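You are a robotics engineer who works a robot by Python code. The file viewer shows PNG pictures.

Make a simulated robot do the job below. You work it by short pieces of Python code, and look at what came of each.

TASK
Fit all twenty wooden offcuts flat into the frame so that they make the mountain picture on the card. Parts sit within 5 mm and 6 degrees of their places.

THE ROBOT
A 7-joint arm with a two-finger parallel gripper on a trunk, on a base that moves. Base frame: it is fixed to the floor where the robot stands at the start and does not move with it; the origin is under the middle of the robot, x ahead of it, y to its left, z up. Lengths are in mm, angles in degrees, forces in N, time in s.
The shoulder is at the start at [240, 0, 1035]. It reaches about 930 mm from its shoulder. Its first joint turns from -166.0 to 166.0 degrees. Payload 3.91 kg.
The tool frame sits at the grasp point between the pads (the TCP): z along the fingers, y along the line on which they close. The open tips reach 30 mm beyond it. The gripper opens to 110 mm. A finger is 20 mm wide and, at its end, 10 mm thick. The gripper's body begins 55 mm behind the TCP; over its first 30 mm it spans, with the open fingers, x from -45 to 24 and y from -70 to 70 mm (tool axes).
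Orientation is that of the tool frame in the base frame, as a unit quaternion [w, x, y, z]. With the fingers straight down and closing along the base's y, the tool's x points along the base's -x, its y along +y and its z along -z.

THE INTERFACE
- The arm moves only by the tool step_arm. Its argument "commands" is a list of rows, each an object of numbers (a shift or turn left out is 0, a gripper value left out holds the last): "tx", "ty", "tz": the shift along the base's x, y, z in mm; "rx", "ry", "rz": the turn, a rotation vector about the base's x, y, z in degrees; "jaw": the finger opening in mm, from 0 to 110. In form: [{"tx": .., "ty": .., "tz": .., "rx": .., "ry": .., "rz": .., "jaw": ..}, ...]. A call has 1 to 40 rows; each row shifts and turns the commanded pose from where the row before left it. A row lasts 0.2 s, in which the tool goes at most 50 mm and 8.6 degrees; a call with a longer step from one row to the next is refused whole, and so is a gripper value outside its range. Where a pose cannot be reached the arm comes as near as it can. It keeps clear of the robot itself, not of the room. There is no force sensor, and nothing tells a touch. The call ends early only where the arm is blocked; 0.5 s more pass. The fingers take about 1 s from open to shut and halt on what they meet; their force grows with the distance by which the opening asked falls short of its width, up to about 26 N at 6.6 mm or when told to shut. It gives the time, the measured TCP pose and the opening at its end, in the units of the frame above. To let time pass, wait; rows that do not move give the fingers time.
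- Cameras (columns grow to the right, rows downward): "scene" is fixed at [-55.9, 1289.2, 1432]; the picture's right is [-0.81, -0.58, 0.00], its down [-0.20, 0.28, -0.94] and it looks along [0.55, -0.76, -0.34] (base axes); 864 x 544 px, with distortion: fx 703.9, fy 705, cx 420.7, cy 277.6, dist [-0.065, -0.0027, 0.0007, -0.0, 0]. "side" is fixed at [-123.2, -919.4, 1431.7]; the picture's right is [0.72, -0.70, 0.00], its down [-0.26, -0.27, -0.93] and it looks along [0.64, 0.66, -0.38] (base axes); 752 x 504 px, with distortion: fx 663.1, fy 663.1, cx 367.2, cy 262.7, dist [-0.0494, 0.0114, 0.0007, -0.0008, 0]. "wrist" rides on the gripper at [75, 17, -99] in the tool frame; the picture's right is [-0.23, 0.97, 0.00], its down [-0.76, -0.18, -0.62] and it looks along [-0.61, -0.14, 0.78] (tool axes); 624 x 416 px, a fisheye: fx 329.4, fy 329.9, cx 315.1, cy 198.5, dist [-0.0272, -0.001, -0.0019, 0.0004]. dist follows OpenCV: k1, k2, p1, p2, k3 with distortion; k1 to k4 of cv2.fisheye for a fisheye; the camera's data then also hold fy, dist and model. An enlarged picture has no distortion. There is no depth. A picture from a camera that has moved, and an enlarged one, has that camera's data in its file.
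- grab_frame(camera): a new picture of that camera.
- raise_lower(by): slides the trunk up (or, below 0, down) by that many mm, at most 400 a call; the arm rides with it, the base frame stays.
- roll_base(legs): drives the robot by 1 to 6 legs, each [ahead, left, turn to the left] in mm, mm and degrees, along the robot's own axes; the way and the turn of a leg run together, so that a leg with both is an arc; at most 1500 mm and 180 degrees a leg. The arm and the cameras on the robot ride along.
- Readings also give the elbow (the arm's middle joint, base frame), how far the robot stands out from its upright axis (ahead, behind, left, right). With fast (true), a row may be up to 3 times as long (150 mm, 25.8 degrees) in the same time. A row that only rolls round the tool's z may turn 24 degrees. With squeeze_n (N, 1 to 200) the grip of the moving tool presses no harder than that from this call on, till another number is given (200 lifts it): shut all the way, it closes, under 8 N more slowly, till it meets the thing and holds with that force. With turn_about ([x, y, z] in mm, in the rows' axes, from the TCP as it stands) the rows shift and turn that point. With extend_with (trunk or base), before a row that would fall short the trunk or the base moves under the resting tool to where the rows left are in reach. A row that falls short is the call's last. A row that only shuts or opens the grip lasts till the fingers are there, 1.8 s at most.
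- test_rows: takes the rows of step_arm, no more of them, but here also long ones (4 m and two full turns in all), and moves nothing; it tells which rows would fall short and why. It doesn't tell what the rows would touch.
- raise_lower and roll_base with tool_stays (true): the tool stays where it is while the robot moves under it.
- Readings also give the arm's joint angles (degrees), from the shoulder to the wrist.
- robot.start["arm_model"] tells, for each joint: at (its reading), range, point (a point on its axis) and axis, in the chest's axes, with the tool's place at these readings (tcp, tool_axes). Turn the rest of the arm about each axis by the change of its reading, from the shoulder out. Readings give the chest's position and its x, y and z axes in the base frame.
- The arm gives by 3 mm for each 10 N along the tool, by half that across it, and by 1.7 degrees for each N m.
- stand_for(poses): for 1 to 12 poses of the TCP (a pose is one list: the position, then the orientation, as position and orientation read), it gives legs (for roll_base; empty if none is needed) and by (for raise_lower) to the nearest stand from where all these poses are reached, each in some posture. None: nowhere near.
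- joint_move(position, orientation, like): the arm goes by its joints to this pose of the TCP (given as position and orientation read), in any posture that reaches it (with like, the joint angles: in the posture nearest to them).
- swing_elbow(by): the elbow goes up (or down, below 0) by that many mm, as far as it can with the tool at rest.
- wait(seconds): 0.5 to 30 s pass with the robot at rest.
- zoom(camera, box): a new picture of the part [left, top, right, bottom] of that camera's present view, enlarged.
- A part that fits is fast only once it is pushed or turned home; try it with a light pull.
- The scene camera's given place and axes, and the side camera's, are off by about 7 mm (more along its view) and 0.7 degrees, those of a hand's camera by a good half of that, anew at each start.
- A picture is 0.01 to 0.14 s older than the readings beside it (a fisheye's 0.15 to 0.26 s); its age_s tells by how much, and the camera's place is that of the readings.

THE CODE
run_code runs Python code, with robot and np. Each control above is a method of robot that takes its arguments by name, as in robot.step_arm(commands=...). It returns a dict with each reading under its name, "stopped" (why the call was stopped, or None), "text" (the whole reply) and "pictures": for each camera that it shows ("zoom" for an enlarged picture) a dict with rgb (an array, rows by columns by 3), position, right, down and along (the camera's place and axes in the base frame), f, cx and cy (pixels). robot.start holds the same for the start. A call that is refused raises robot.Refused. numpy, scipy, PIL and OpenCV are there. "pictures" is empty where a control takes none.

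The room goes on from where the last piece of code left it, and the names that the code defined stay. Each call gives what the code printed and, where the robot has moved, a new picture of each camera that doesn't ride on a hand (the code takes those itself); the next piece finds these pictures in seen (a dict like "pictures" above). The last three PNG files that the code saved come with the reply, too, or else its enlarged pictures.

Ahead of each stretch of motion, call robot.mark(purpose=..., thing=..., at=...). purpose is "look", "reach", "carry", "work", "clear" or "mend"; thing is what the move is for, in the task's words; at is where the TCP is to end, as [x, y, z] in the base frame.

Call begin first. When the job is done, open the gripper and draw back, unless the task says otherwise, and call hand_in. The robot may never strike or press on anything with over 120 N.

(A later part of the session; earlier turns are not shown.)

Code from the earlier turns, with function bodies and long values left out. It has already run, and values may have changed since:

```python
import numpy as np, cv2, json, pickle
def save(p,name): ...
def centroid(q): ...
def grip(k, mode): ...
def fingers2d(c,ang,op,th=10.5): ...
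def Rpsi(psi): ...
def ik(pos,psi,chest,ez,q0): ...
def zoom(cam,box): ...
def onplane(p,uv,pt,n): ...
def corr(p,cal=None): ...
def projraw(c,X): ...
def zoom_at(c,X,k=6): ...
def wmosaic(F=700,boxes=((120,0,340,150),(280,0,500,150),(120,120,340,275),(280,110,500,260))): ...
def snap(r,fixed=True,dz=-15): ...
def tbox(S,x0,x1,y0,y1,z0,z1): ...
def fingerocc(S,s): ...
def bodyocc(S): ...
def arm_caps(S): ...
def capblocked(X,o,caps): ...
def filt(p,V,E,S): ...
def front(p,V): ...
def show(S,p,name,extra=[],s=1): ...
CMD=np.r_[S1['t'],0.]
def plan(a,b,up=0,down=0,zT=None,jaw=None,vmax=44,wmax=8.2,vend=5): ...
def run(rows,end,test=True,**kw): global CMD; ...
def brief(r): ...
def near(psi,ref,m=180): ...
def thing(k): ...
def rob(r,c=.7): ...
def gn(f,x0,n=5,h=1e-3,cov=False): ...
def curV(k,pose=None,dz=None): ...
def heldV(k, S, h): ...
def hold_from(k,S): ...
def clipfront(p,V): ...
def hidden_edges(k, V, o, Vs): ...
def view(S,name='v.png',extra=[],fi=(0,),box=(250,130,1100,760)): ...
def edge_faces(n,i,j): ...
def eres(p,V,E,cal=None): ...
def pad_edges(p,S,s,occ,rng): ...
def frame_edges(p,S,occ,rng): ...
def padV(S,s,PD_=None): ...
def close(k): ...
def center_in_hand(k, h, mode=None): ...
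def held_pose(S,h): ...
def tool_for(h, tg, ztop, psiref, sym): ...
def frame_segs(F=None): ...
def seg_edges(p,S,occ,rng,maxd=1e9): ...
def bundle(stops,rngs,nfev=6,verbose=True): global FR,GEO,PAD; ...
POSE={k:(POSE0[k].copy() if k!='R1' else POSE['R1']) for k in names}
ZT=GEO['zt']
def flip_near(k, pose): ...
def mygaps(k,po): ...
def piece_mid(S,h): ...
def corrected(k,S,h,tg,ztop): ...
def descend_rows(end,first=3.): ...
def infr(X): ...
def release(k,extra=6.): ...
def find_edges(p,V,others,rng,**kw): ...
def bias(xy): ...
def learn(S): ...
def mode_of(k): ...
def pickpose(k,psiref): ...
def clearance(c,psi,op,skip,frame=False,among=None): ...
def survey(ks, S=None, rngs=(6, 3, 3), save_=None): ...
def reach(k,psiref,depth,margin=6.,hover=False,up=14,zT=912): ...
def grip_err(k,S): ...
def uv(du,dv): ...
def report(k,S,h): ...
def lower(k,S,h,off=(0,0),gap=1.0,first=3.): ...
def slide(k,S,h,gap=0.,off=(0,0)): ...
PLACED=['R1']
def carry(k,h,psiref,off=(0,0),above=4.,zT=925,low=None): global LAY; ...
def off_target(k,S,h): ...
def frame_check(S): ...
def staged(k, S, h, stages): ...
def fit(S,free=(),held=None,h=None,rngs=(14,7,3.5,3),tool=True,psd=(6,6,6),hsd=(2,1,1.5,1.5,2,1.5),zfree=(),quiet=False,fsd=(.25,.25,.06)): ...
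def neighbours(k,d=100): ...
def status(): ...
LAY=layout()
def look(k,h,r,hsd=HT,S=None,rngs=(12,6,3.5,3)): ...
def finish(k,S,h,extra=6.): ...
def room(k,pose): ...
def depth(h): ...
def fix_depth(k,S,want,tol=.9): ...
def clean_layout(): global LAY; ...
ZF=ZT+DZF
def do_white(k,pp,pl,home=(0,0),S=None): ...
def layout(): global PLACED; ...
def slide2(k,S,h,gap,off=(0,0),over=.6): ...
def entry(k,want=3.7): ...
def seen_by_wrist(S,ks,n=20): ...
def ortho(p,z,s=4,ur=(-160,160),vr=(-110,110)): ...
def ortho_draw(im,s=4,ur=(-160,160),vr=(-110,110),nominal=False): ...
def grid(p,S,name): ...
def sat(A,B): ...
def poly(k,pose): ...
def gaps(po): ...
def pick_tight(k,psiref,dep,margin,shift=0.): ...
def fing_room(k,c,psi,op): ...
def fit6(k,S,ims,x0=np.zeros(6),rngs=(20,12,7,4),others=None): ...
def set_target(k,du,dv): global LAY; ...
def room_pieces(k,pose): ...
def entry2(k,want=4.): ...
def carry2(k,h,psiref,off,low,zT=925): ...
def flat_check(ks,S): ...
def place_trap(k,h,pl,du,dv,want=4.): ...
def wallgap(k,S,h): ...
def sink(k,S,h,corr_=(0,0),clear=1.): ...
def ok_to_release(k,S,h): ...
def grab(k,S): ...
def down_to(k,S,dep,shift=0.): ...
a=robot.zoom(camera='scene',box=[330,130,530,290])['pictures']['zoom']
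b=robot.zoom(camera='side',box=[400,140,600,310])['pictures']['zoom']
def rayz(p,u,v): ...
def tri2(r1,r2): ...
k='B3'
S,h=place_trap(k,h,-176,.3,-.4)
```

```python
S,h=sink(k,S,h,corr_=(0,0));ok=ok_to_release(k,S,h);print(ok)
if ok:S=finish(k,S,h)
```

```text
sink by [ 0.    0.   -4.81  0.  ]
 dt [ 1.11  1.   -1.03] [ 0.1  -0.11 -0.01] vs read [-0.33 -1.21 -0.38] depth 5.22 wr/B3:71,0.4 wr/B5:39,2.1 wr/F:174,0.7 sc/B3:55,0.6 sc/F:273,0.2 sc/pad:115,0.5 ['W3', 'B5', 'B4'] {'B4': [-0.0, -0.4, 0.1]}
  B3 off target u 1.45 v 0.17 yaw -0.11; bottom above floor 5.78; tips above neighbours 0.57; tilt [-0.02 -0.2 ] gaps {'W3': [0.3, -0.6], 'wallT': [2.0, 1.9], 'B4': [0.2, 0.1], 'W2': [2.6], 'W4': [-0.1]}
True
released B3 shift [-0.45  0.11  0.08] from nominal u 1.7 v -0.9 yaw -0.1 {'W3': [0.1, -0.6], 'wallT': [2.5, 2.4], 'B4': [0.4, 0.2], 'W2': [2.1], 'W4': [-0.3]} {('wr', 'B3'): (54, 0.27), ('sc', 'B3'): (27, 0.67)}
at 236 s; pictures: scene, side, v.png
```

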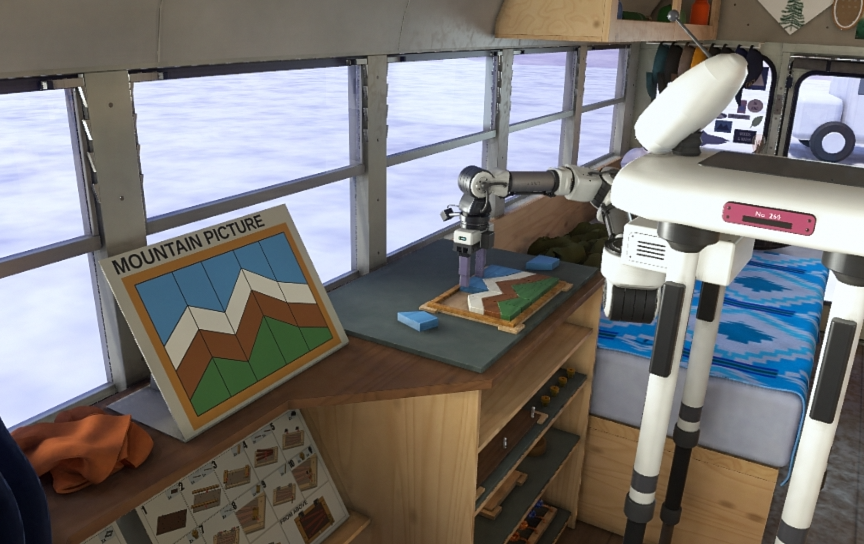

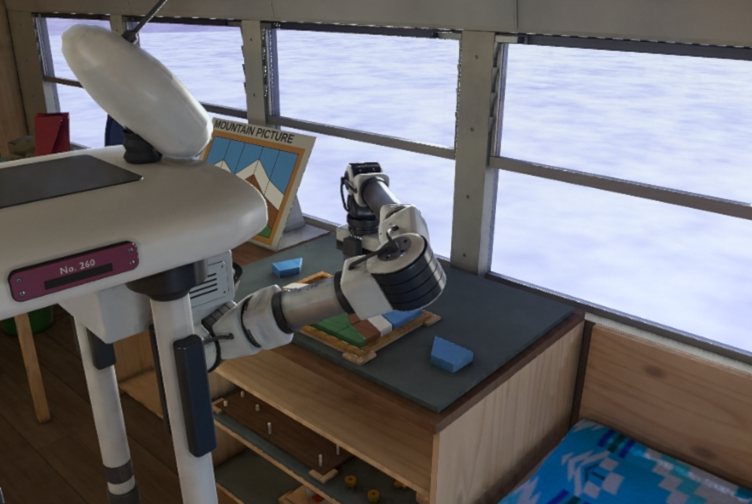

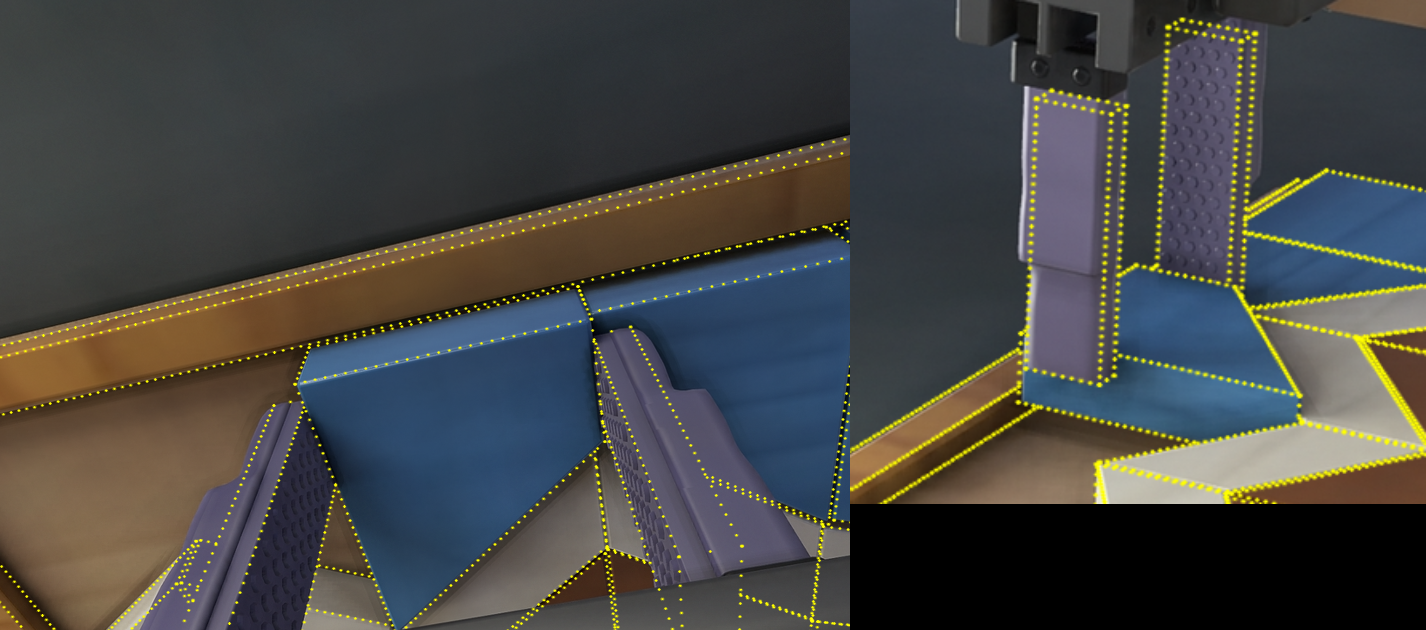

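```python
p=zoom_at('scene',np.r_[700,0,ZF],6);save(p,'z.png');view(S)
c,psi,w=pickpose('B2',-195);print(c,psi,w,POSE['B2'])
end=np.r_[c,ZT-5+30,psi]-bias(c)
rows,Q=plan(CMD,end,up=14,down=14,zT=912,jaw=w+12)
print(len(rows));print(robot.test_rows(commands=rows)['text'])
status()
```

```text
[718.02 191.8 ] -195.3635468303454 49.29597567478387 [717.52 191.94  74.64]
11
every row is in reach
{'R1': [-1.0, -0.7, 0.2], 'R2': [0.3, -0.8, 0.0], 'R3': [-0.3, -1.1, 0.2], 'R4': [-0.6, 0.1, 0.2], 'R5': [0.3, -0.0, 0.5], 'W1': [0.8, -0.9, 0.5], 'W2': [0.8, -0.8, -0.2], 'W3': [0.4, -0.5, 0.5], 'W4': [-0.9, -0.5, 0.2], 'W5': [-1.5, -0.7, 0.2], 'G5': [0.1, -0.2, 0.1], 'G4': [0.4, -0.3, -0.2], 'G3': [1.1, 0.3, -0.1], 'G2': [0.7, 0.5, 0.1], 'G1': [-0.3, 1.2, 0.3], 'B5': [0.9, -0.4, -0.0], 'B4': [1.0, -1.9, -0.4], 'B3': [1.7, -0.9, -0.1]}
at 236 s; pictures: scene, side, z.png, v.png
```

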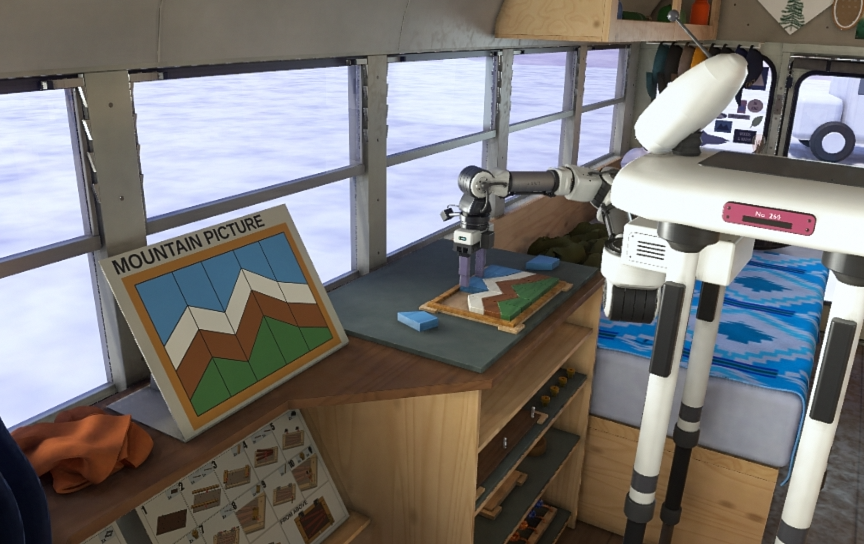

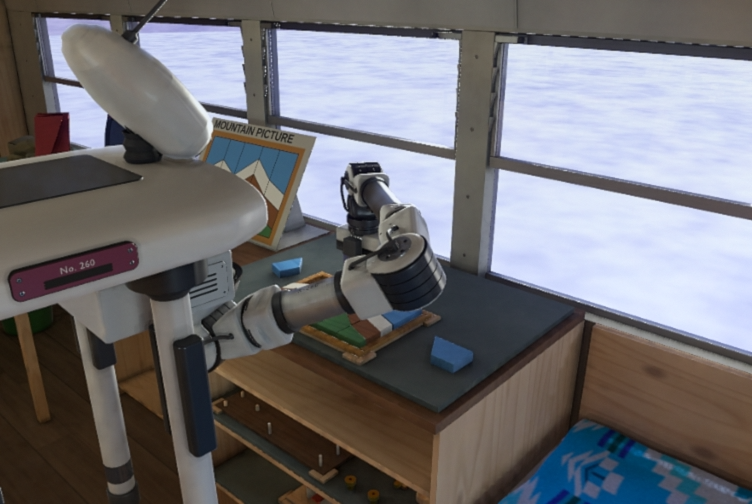

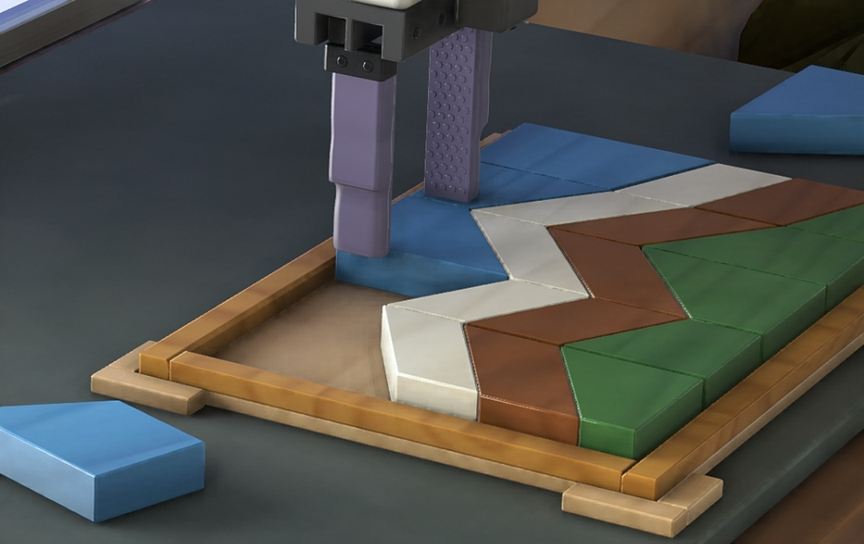

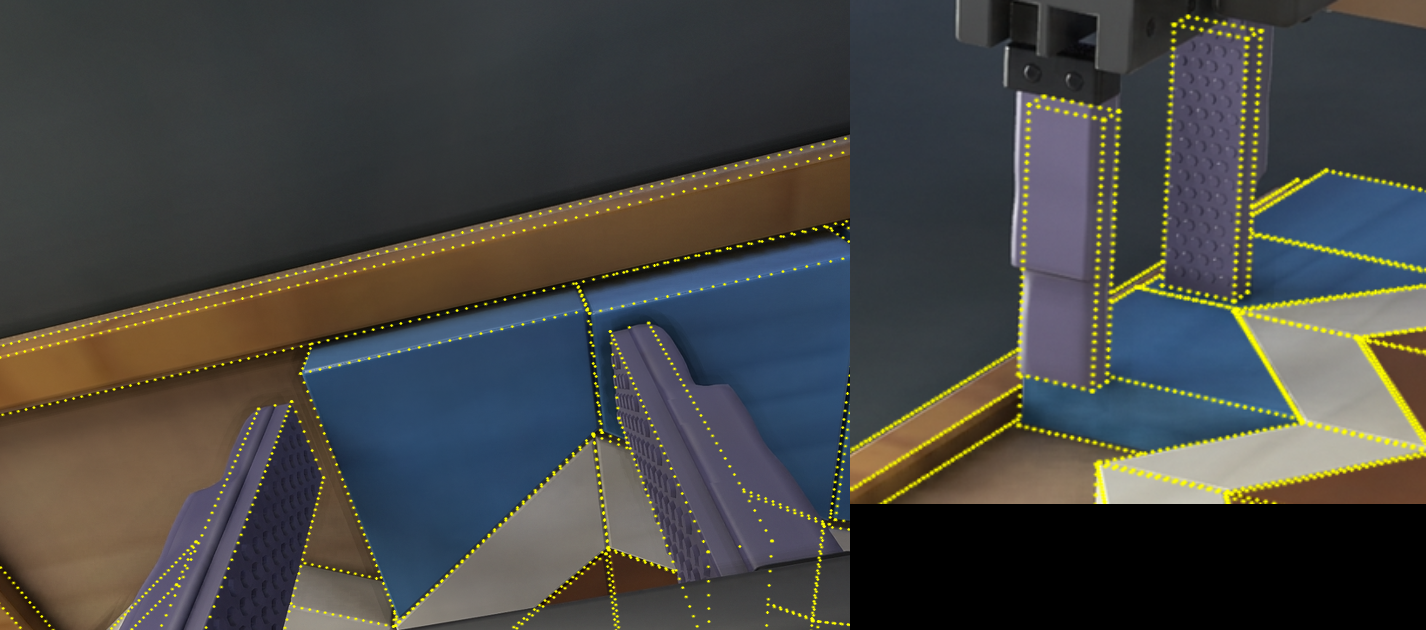

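```python
p=seen['scene'];d=rayz(p,348,343);t=(830-d[0][2])/d[1][2];cc=d[0]+t*d[1];print('card corner',cc)
assert np.linalg.norm(cc[:2]-[718,192])>170
k='B2';S=reach(k,-195,5.);print(grip_err(k,S));view(S)
```

```text
card corner [805.12 342.29 830.  ]
reach B2 finger clearance [(73.2, 'W1'), (97.2, 'R1')] rows 11
t 238.9 cmd [ 717.55  191.96  874.91 -195.43] read-cmd [-1.05  3.04 -2.01] [0.14 0.21 0.03] op 61.5 j [25.3, 111.2, -77.5, 110.5, -65.5, 93.6, 103.8] elbow [674.5, -161.1, 1041.5] chest z 903.9
  frame shift [-0.22 -0.09 -0.02]
 dt [-0.76  2.65 -1.17] [0.19 0.21 0.16] vs read [-0.29 -0.16  0.18] wr/B2:110,0.4 wr/F:59,0.2 sc/B2:112,0.4 sc/F:178,0.2 sc/pad:127,0.5 si/pad:14,0.8
  B2 moved [0.19 0.27 0.07] 
(np.float64(2.145804133346778), np.float64(2.125680400784262), np.float64(5.7762539177514185), np.float64(-0.028584750404262255))
at 239 s; pictures: scene, side, v.png
```

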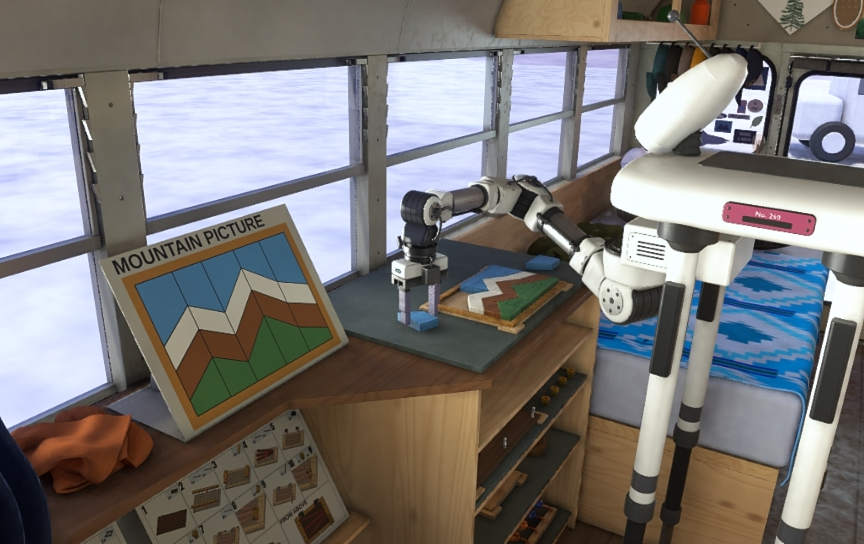

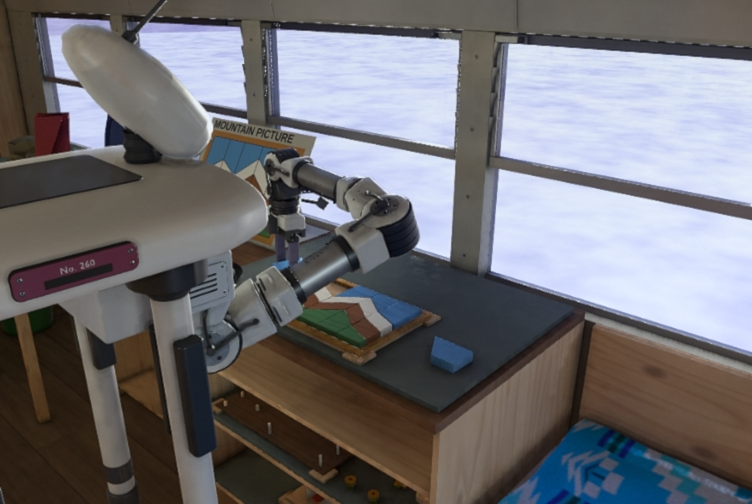

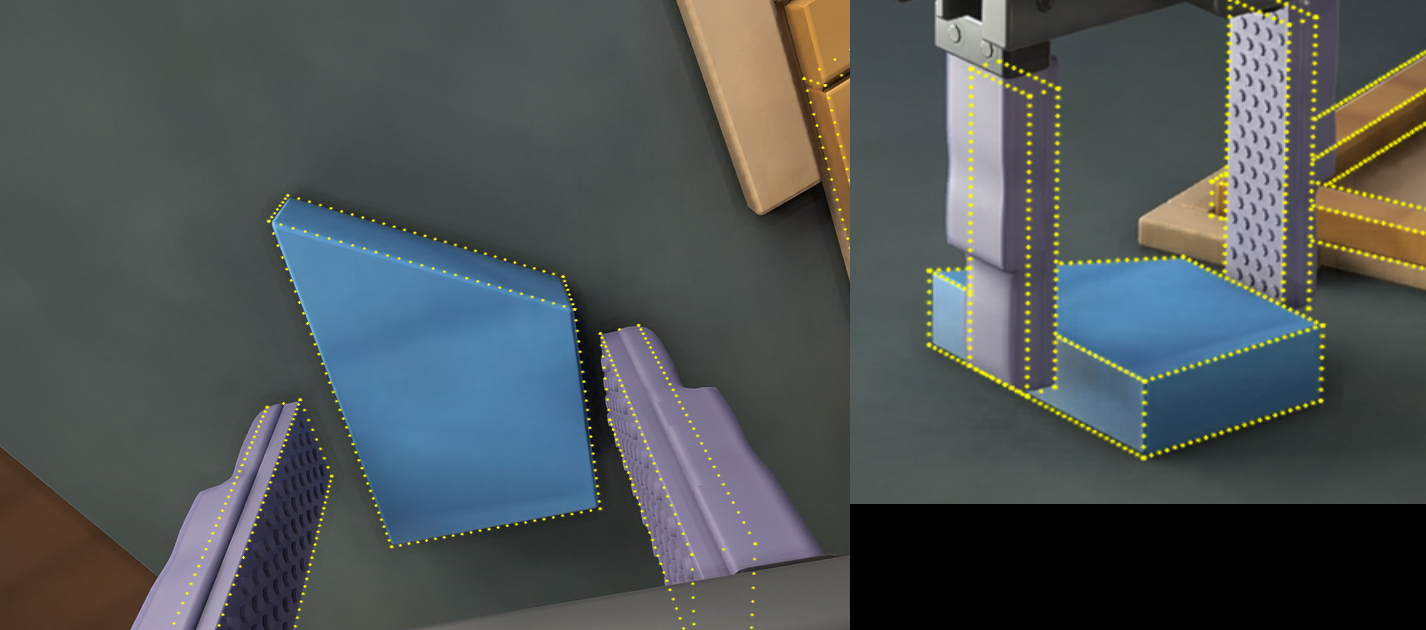

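```python
Sg,h=grab(k,S)
for du,dv in ((.3,-.4),(1.,-1.),(1.2,-1.2)):
    set_target(k,du,dv);po={a:flip_near(a,POSE[a]) for a in PLACED};po[k]=LAY[k];print(du,dv,mygaps(k,po))
```

```text
grip error x 2.1 y 2.1 depth 5.8 yaw -0.0
closed 48.3 expected 49.3 in hand [ 1.66  0.06 24.23] depth 5.77 (88, 0.52)
0.3 -0.4 {'W2': [0.8, 1.0], 'wallT': [1.9, 1.9], 'B3': [2.3, 2.3], 'W1': [1.5], 'W3': [1.6]}
1.0 -1.0 {'W2': [0.6, 0.8], 'wallT': [2.5, 2.5], 'B3': [1.6, 1.6], 'W1': [1.6], 'W3': [0.6]}
1.2 -1.2 {'W2': [0.5, 0.7], 'wallT': [2.7, 2.7], 'B3': [1.4, 1.4], 'W1': [1.8], 'W3': [0.4]}
at 240 s; pictures: scene, side, 1021_zoom.png, 1022_zoom.png, 1023_zoom.png
```

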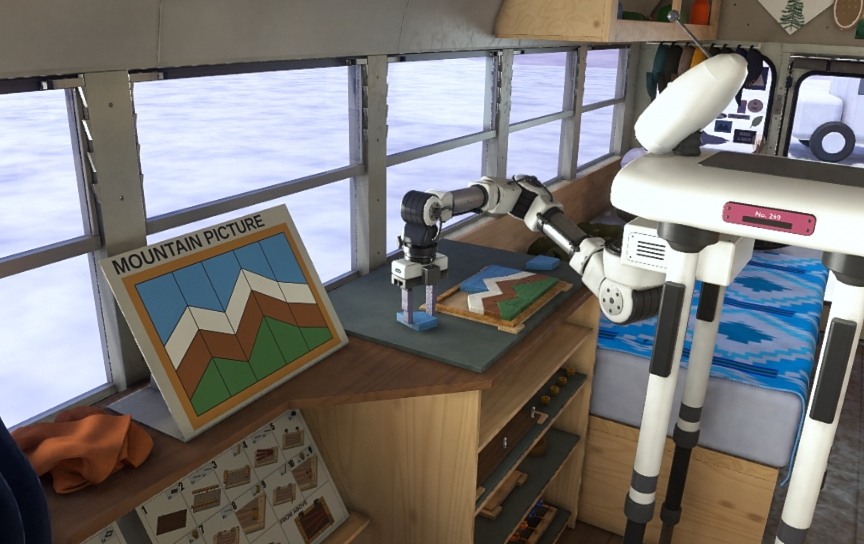

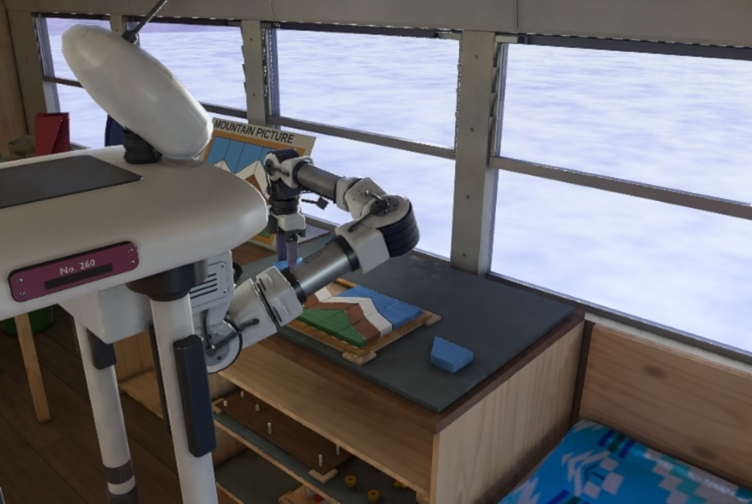

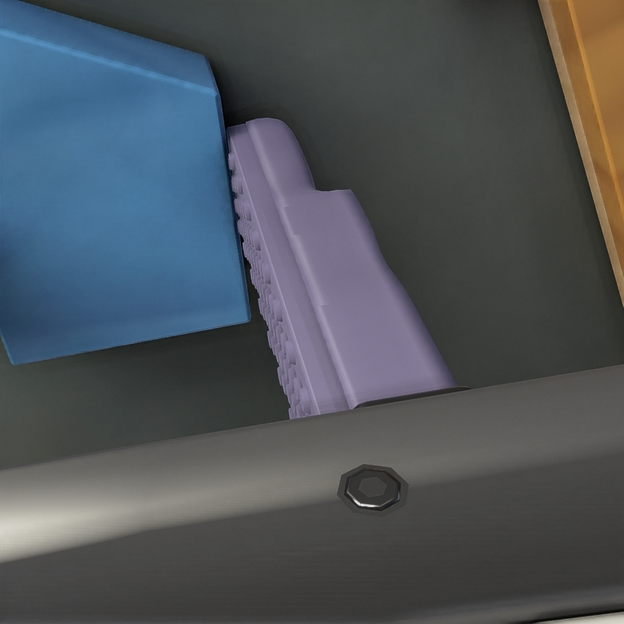

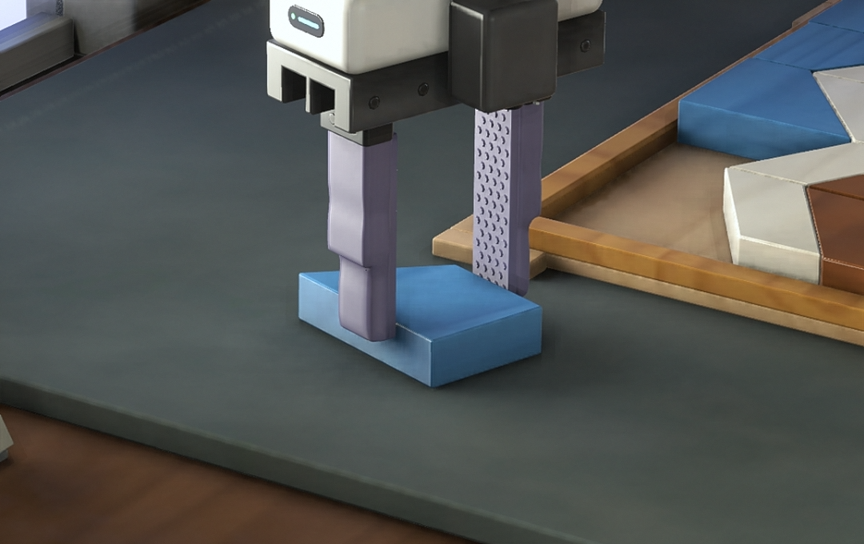

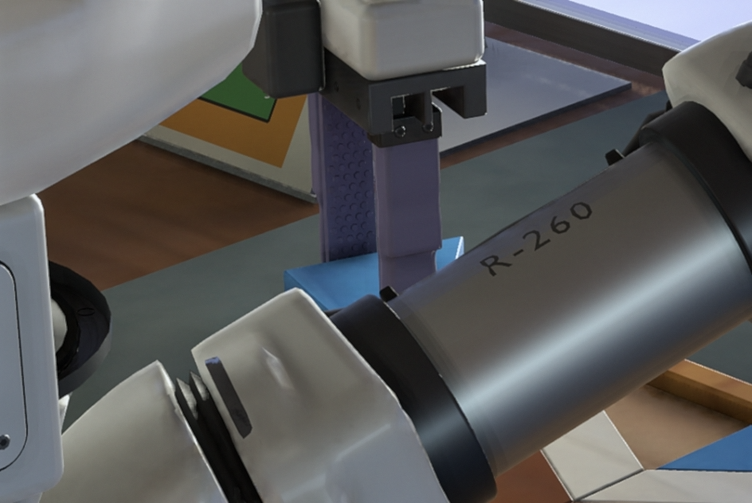

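```python
S,h=place_trap(k,h,4,1.2,-.7);print('wall gap',wallgap(k,S,h))
```

```text
entry B2 (np.float64(4.063714861803085), array([-3. ,  5.2]))
carry rows 31
t 247.2 cmd [720.75  18.68 891.29   3.88] read-cmd [-1.85  3.62 -1.89] [-0.11 -0.12 -0.21] op 48.3 j [52.4, 104.0, -66.3, 121.8, -65.3, 101.8, -108.8] elbow [595.0, -306.2, 1008.4] chest z 904.6
 dt [-1.61  3.61 -2.29] [-0.13 -0.06 -0.01] vs read [ 0.65 -0.35 -0.39] depth 5.71 wr/B2:68,0.2 wr/R3:44,1.0 wr/F:93,0.2 sc/B2:81,0.2 sc/W1:39,2.2 sc/F:252,0.3 sc/pad:125,0.2 si/pad:42,0.5 ['R1', 'R2', 'R3', 'W1', 'W2', 'W3', 'W4', 'B4', 'B3'] {'W2': [-0.1, 0.3, 0.0], 'W3': [-0.3, -0.3, -0.2]}
  B2 off target u -6.56 v 3.19 yaw -0.13; bottom above floor 9.71; tips above neighbours 4.00; tilt [ 0.11 -0.03] gaps {'W2': [0.8, 0.8], 'wallT': [-0.8, -0.9], 'B3': [7.9, 8.1], 'W1': [1.2], 'W3': [7.7]}
 dt [-1.46  3.47 -1.53] [-0.04 -0.08 -0.12] vs read [ 0.65 -0.45  0.46] depth 5.65 wr/B2:67,0.2 wr/F:95,0.2 sc/B2:81,0.3 sc/W1:39,2.1 sc/F:265,0.3 sc/pad:125,0.3 si/pad:19,0.4 ['R1', 'R2', 'R3', 'W1', 'W2', 'W3', 'W4', 'B4', 'B3'] {}
  B2 off target u 0.92 v -0.21 yaw -0.09; bottom above floor 11.25; tips above neighbours 5.61; tilt [ 0.09 -0.12] gaps {'W2': [1.4, 1.4], 'wallT': [2.5, 2.4], 'B3': [0.6, 0.8], 'W1': [2.5], 'W3': [0.5]}
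wall gap 2.4611922175966896
at 249 s; pictures: scene, side, v0.png, v.png
```

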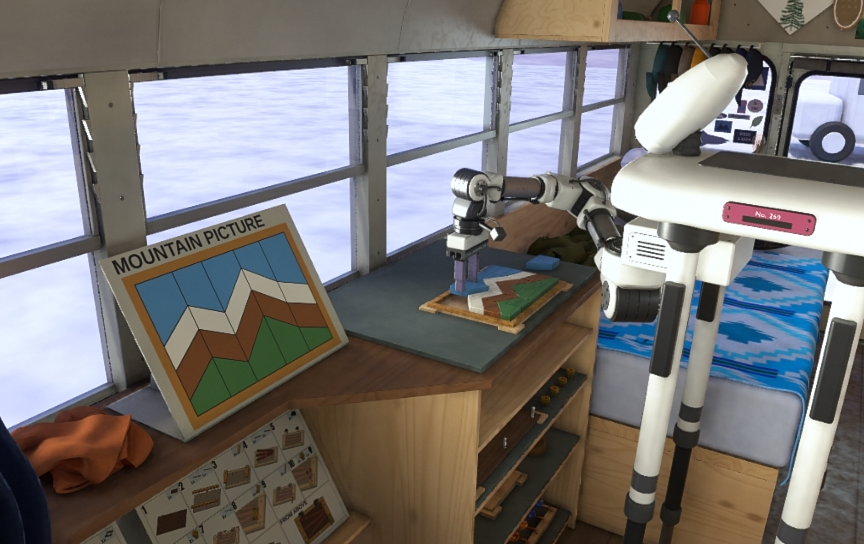

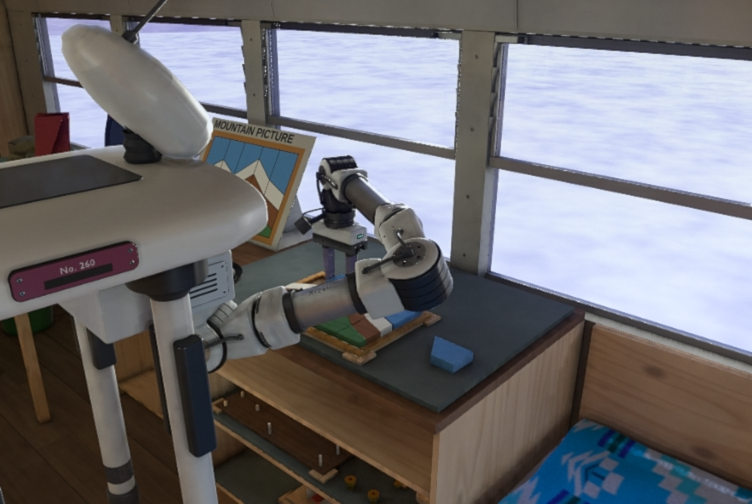

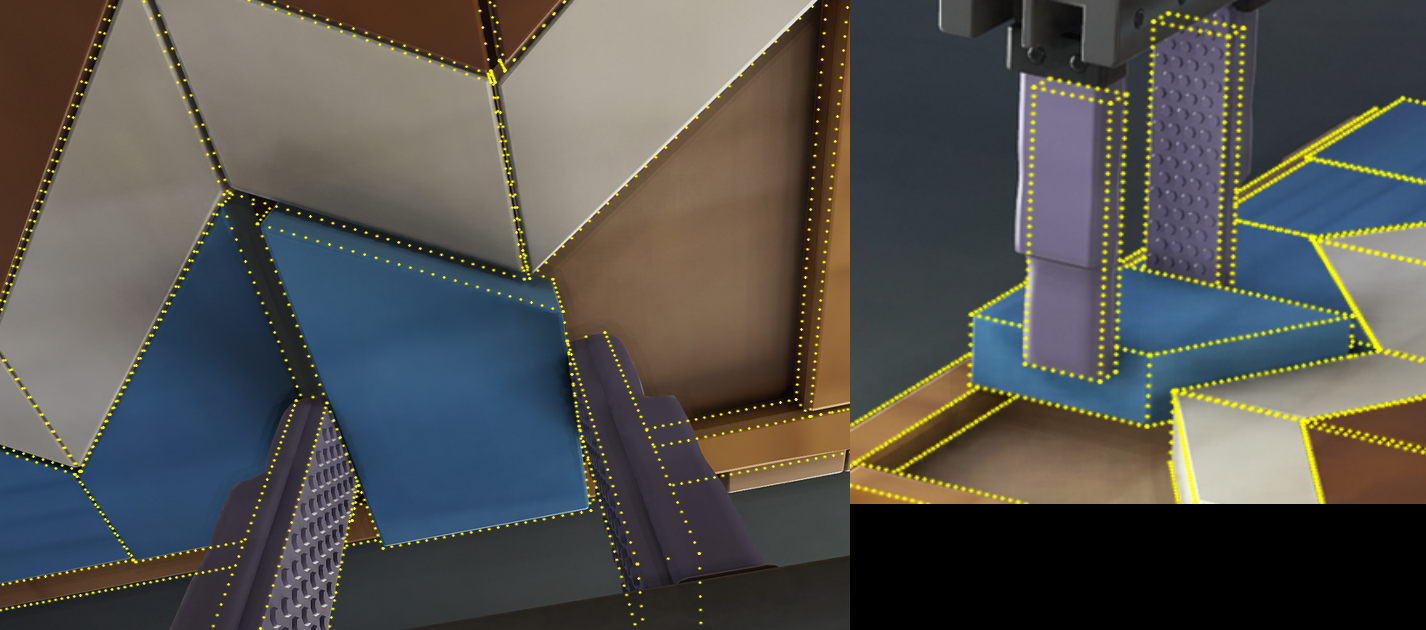

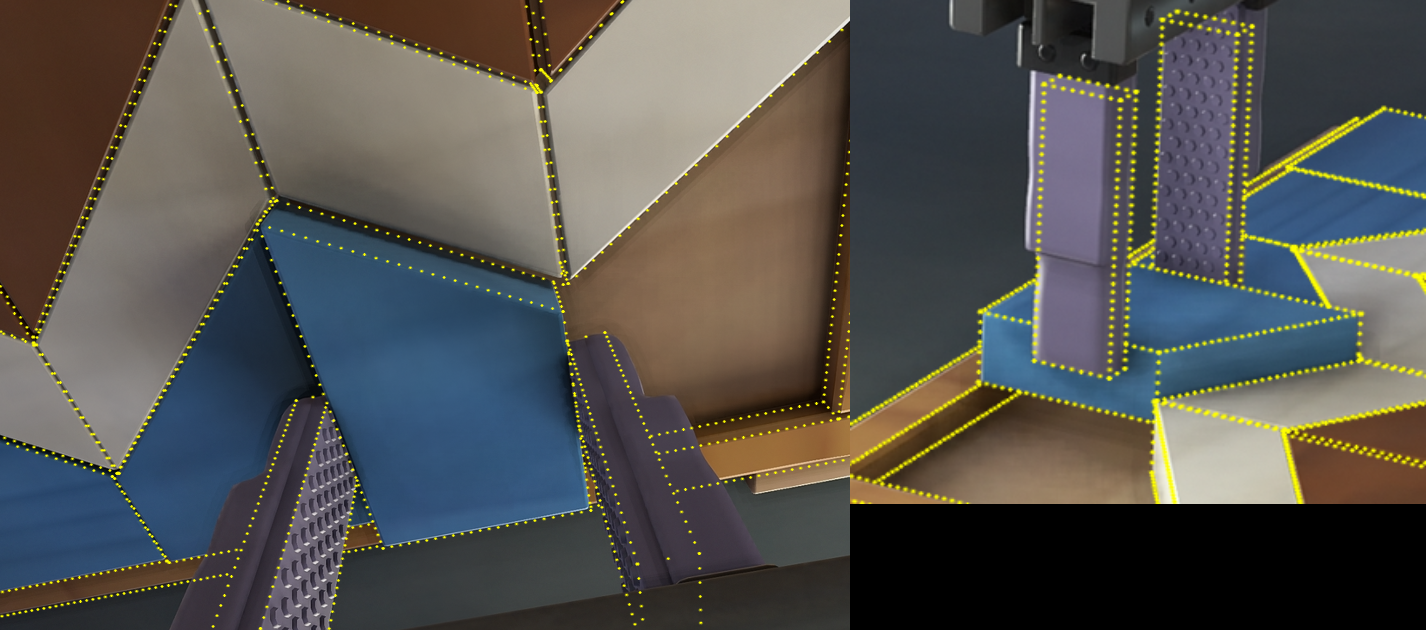

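```python
S,h=sink(k,S,h,corr_=(0,0));ok=ok_to_release(k,S,h);print(ok)
if ok:S=finish(k,S,h);view(S,'v1.png')
p=zoom_at('scene',np.r_[700,0,ZF],6);save(p,'z.png')
```

```text
sink by [ 0.   0.  -4.6  0. ]
 dt [-1.23  3.13 -0.66] [-0.11 -0.08 -0.16] vs read [0.79 0.16 0.08] depth 5.57 wr/B2:67,0.2 wr/B4:41,1.1 wr/F:110,0.3 sc/B2:61,0.3 sc/W1:39,2.3 sc/F:269,0.3 sc/pad:126,0.3 si/pad:17,0.7 ['R1', 'R2', 'R3', 'W1', 'W2', 'W3', 'W4', 'B4', 'B3'] {'R2': [0.5, 0.1, -0.0]}
  B2 off target u 1.33 v 0.00 yaw -0.13; bottom above floor 7.44; tips above neighbours 1.88; tilt [ 0.04 -0.08] gaps {'W2': [1.9, 1.8], 'wallT': [2.3, 2.2], 'B3': [0.3, 0.6], 'W1': [2.9], 'W3': [0.4]}
True
released B2 shift [0.06 0.67 0.05] from nominal u 2.0 v -0.6 yaw -0.0 {'W2': [2.2, 2.1], 'wallT': [2.2, 2.1], 'B3': [1.1, 1.3], 'W1': [2.3], 'W3': [0.9]} {('wr', 'B2'): (88, 0.22), ('sc', 'B2'): (20, 0.47)}
at 251 s; pictures: scene, side, v.png, v1.png, z.png
```

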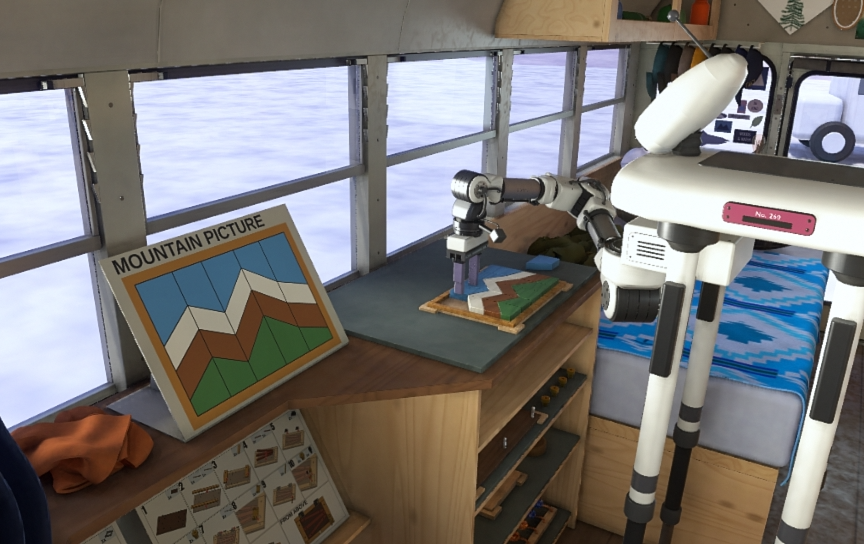

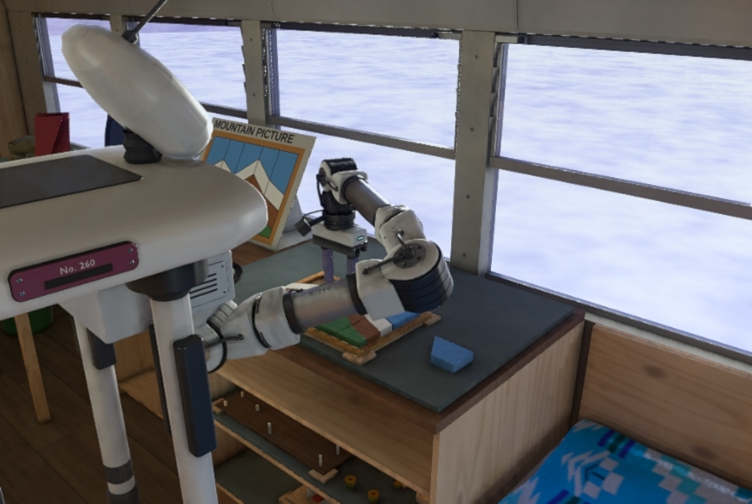

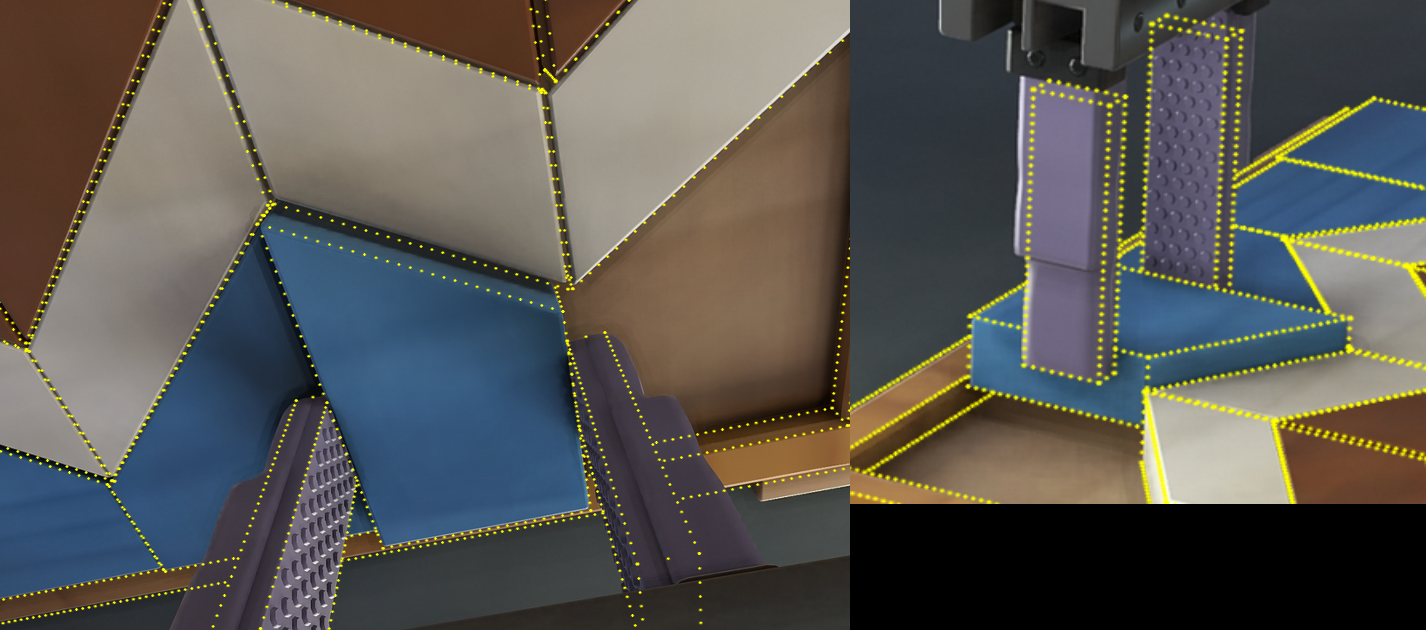

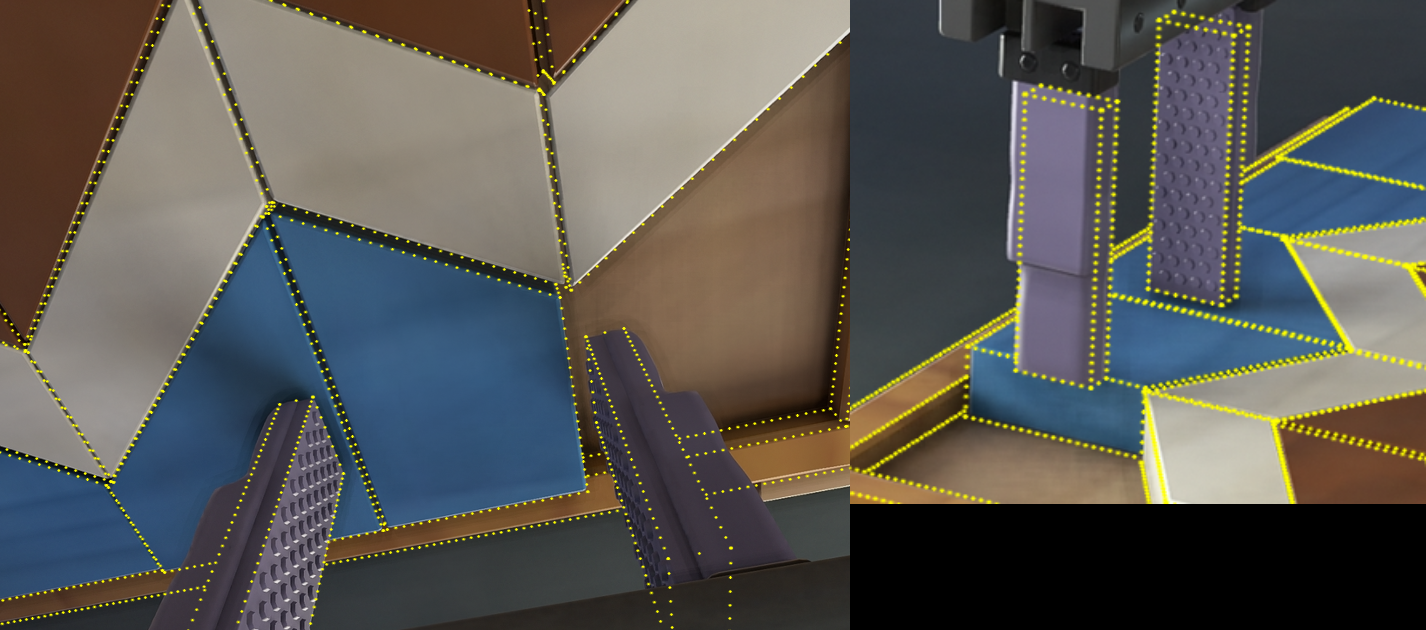

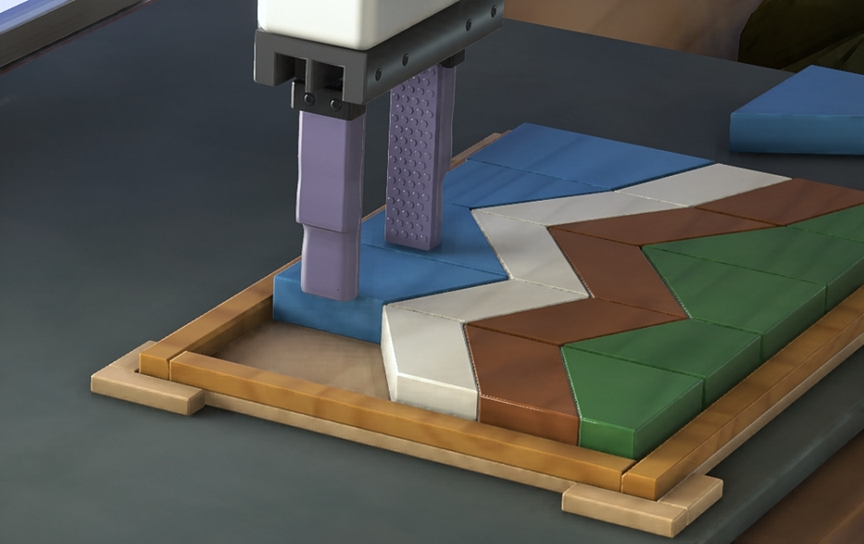

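```python
k='B1'
for du,dv in ((.4,-.4),(.8,-.4),(1.,-.3)):
    set_target(k,du,dv);po={a:flip_near(a,POSE[a]) for a in PLACED};po[k]=LAY[k];print(du,dv,mygaps(k,po))
S=reach(k,-88,5.);print(grip_err(k,S));view(S)
```

```text
0.4 -0.4 {'W1': [1.6, 1.1], 'wallL': [1.9, 1.9], 'wallT': [1.9, 1.9], 'B2': [2.6, 2.6], 'W2': [2.2]}
0.8 -0.4 {'W1': [1.4, 0.9], 'wallL': [2.3, 2.3], 'wallT': [1.9, 1.9], 'B2': [2.2, 2.2], 'W2': [2.0]}
1.0 -0.3 {'W1': [1.4, 0.9], 'wallL': [2.5, 2.5], 'wallT': [1.8, 1.8], 'B2': [2.0, 2.0], 'W2': [2.0]}
reach B1 finger clearance [(112.4, 'R5'), (114.3, 'B5')] rows 16
t 254.5 cmd [ 676.63 -304.14  874.2   -87.71] read-cmd [-0.73  3.64 -1.1 ] [-0.08 -0.24 -0.02] op 69.4 j [100.0, 105.4, -71.9, 116.8, -68.1, 98.5, -71.4] elbow [333.8, -395.8, 1014.7] chest z 904.8
 dt [ 0.56  2.58 -1.1 ] [ 0.04 -0.1  -0.07] vs read [ 0.94 -0.78  0.43] wr/B1:127,0.2 sc/B1:129,0.3 sc/F:119,0.3 sc/pad:142,0.6 si/B1:104,0.4 si/pad:107,0.6
  B1 moved [ 0.03  0.12 -0.1 ] 
(np.float64(-2.461209103023882), np.float64(0.47110410379349293), np.float64(6.391691648780917), np.float64(-0.012252636483535737))
at 255 s; pictures: scene, side, v.png
```

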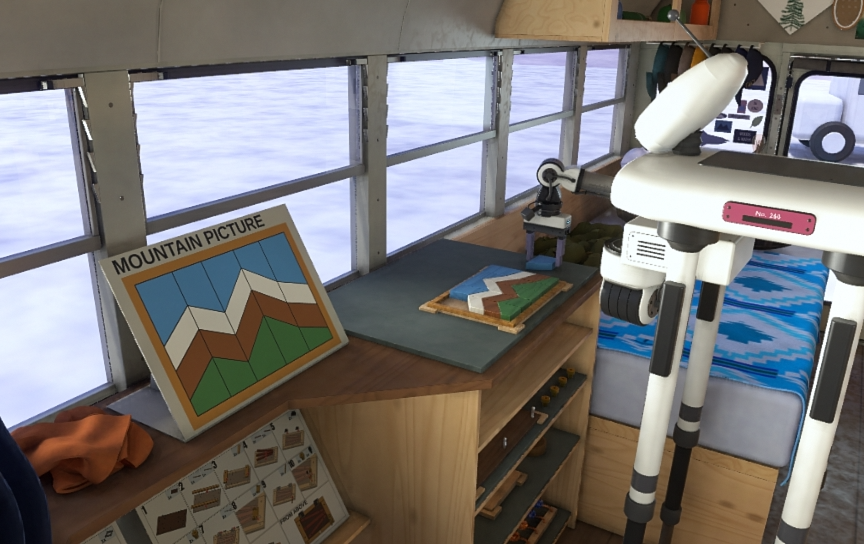

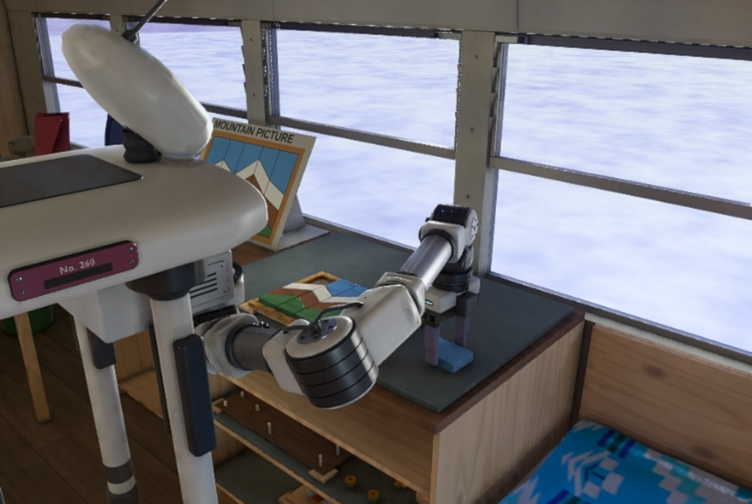

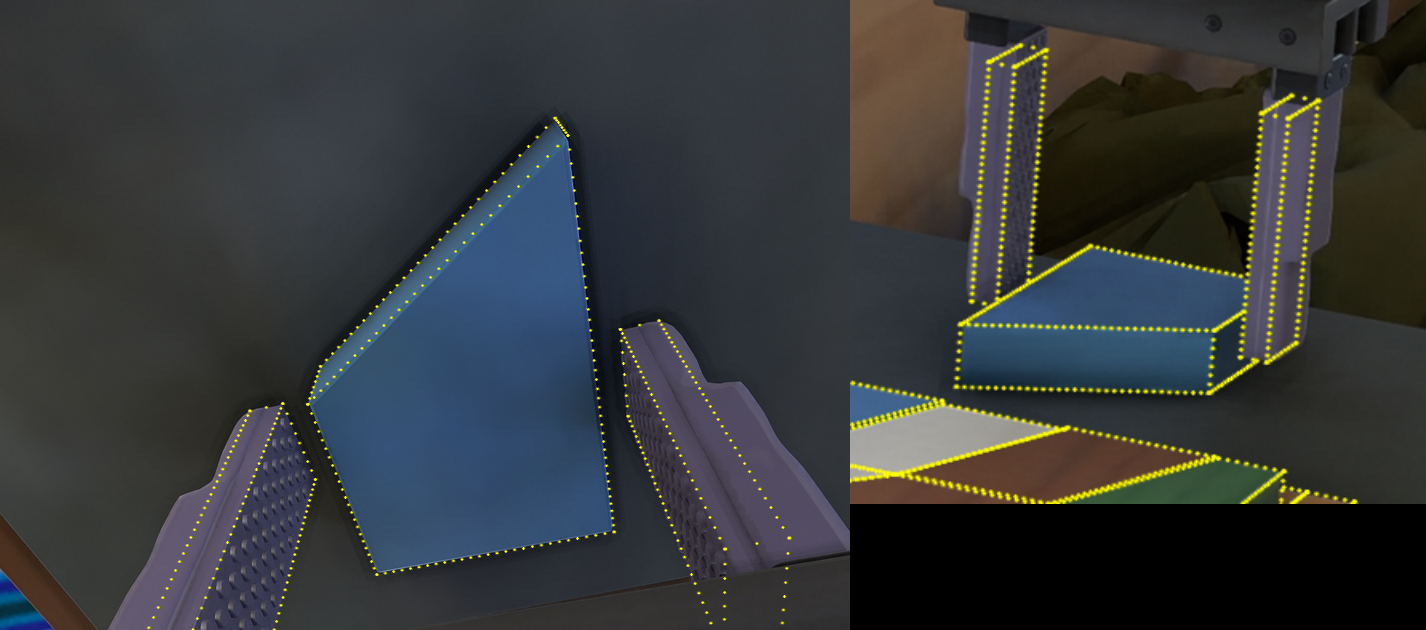

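```python
Sg,h=grab(k,S)
S,h=place_trap(k,h,4,.7,-.2,want=4.5);print('wall gap',wallgap(k,S,h))
```

```text
grip error x -2.5 y 0.5 depth 6.4 yaw -0.0
closed 56.7 expected 57.4 in hand [-3.3  -0.03 23.65] depth 6.35 (106, 0.13)
entry B1 (np.float64(4.560899046911605), array([-2.47,  2.47]))
carry rows 17
t 260.1 cmd [708.24  72.33 890.94   3.76] read-cmd [ 0.06  3.57 -0.74] [ 0.01 -0.23 -0.21] op 56.7 j [46.6, 110.5, -69.6, 121.2, -62.0, 95.5, -103.9] elbow [613.6, -271.7, 1043.0] chest z 904.6
 dt [-0.52  2.3  -1.2 ] [ 0.09 -0.04 -0.04] vs read [-0.47 -0.59 -0.17] depth 6.50 wr/B1:107,0.1 wr/R2:23,1.1 wr/F:55,0.1 sc/B1:108,0.2 sc/F:205,0.1 sc/pad:126,0.3 si/pad:20,0.3 ['R1', 'R2', 'W1', 'W2', 'W3', 'B3', 'B2'] {}
  B1 off target u -4.46 v 1.66 yaw -0.10; bottom above floor 11.24; tips above neighbours 4.74; tilt [ 0.1  -0.11] gaps {'W1': [5.6, 5.1], 'wallL': [-2.4, -2.3], 'wallT': [0.0, -0.0], 'B2': [6.8, 6.9], 'W2': [6.2]}
 dt [-1.66  2.7  -0.76] [-0.01 -0.03 -0.14] vs read [ 0.34 -0.37  0.35] depth 6.48 wr/B1:80,0.3 wr/R2:28,1.3 wr/F:71,0.1 sc/B1:103,0.2 sc/F:215,0.2 sc/pad:126,0.4 si/pad:20,0.4 ['R1', 'R2', 'W1', 'W2', 'W3', 'B3', 'B2'] {}
  B1 off target u 0.42 v -1.38 yaw -0.13; bottom above floor 10.97; tips above neighbours 4.49; tilt [ 0.23 -0.07] gaps {'W1': [0.3, -0.1], 'wallL': [2.5, 2.6], 'wallT': [3.2, 3.1], 'B2': [1.9, 2.0], 'W2': [1.0]}
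wall gap 2.4576391051639632
at 261 s; pictures: scene, side, v0.png, v.png
```

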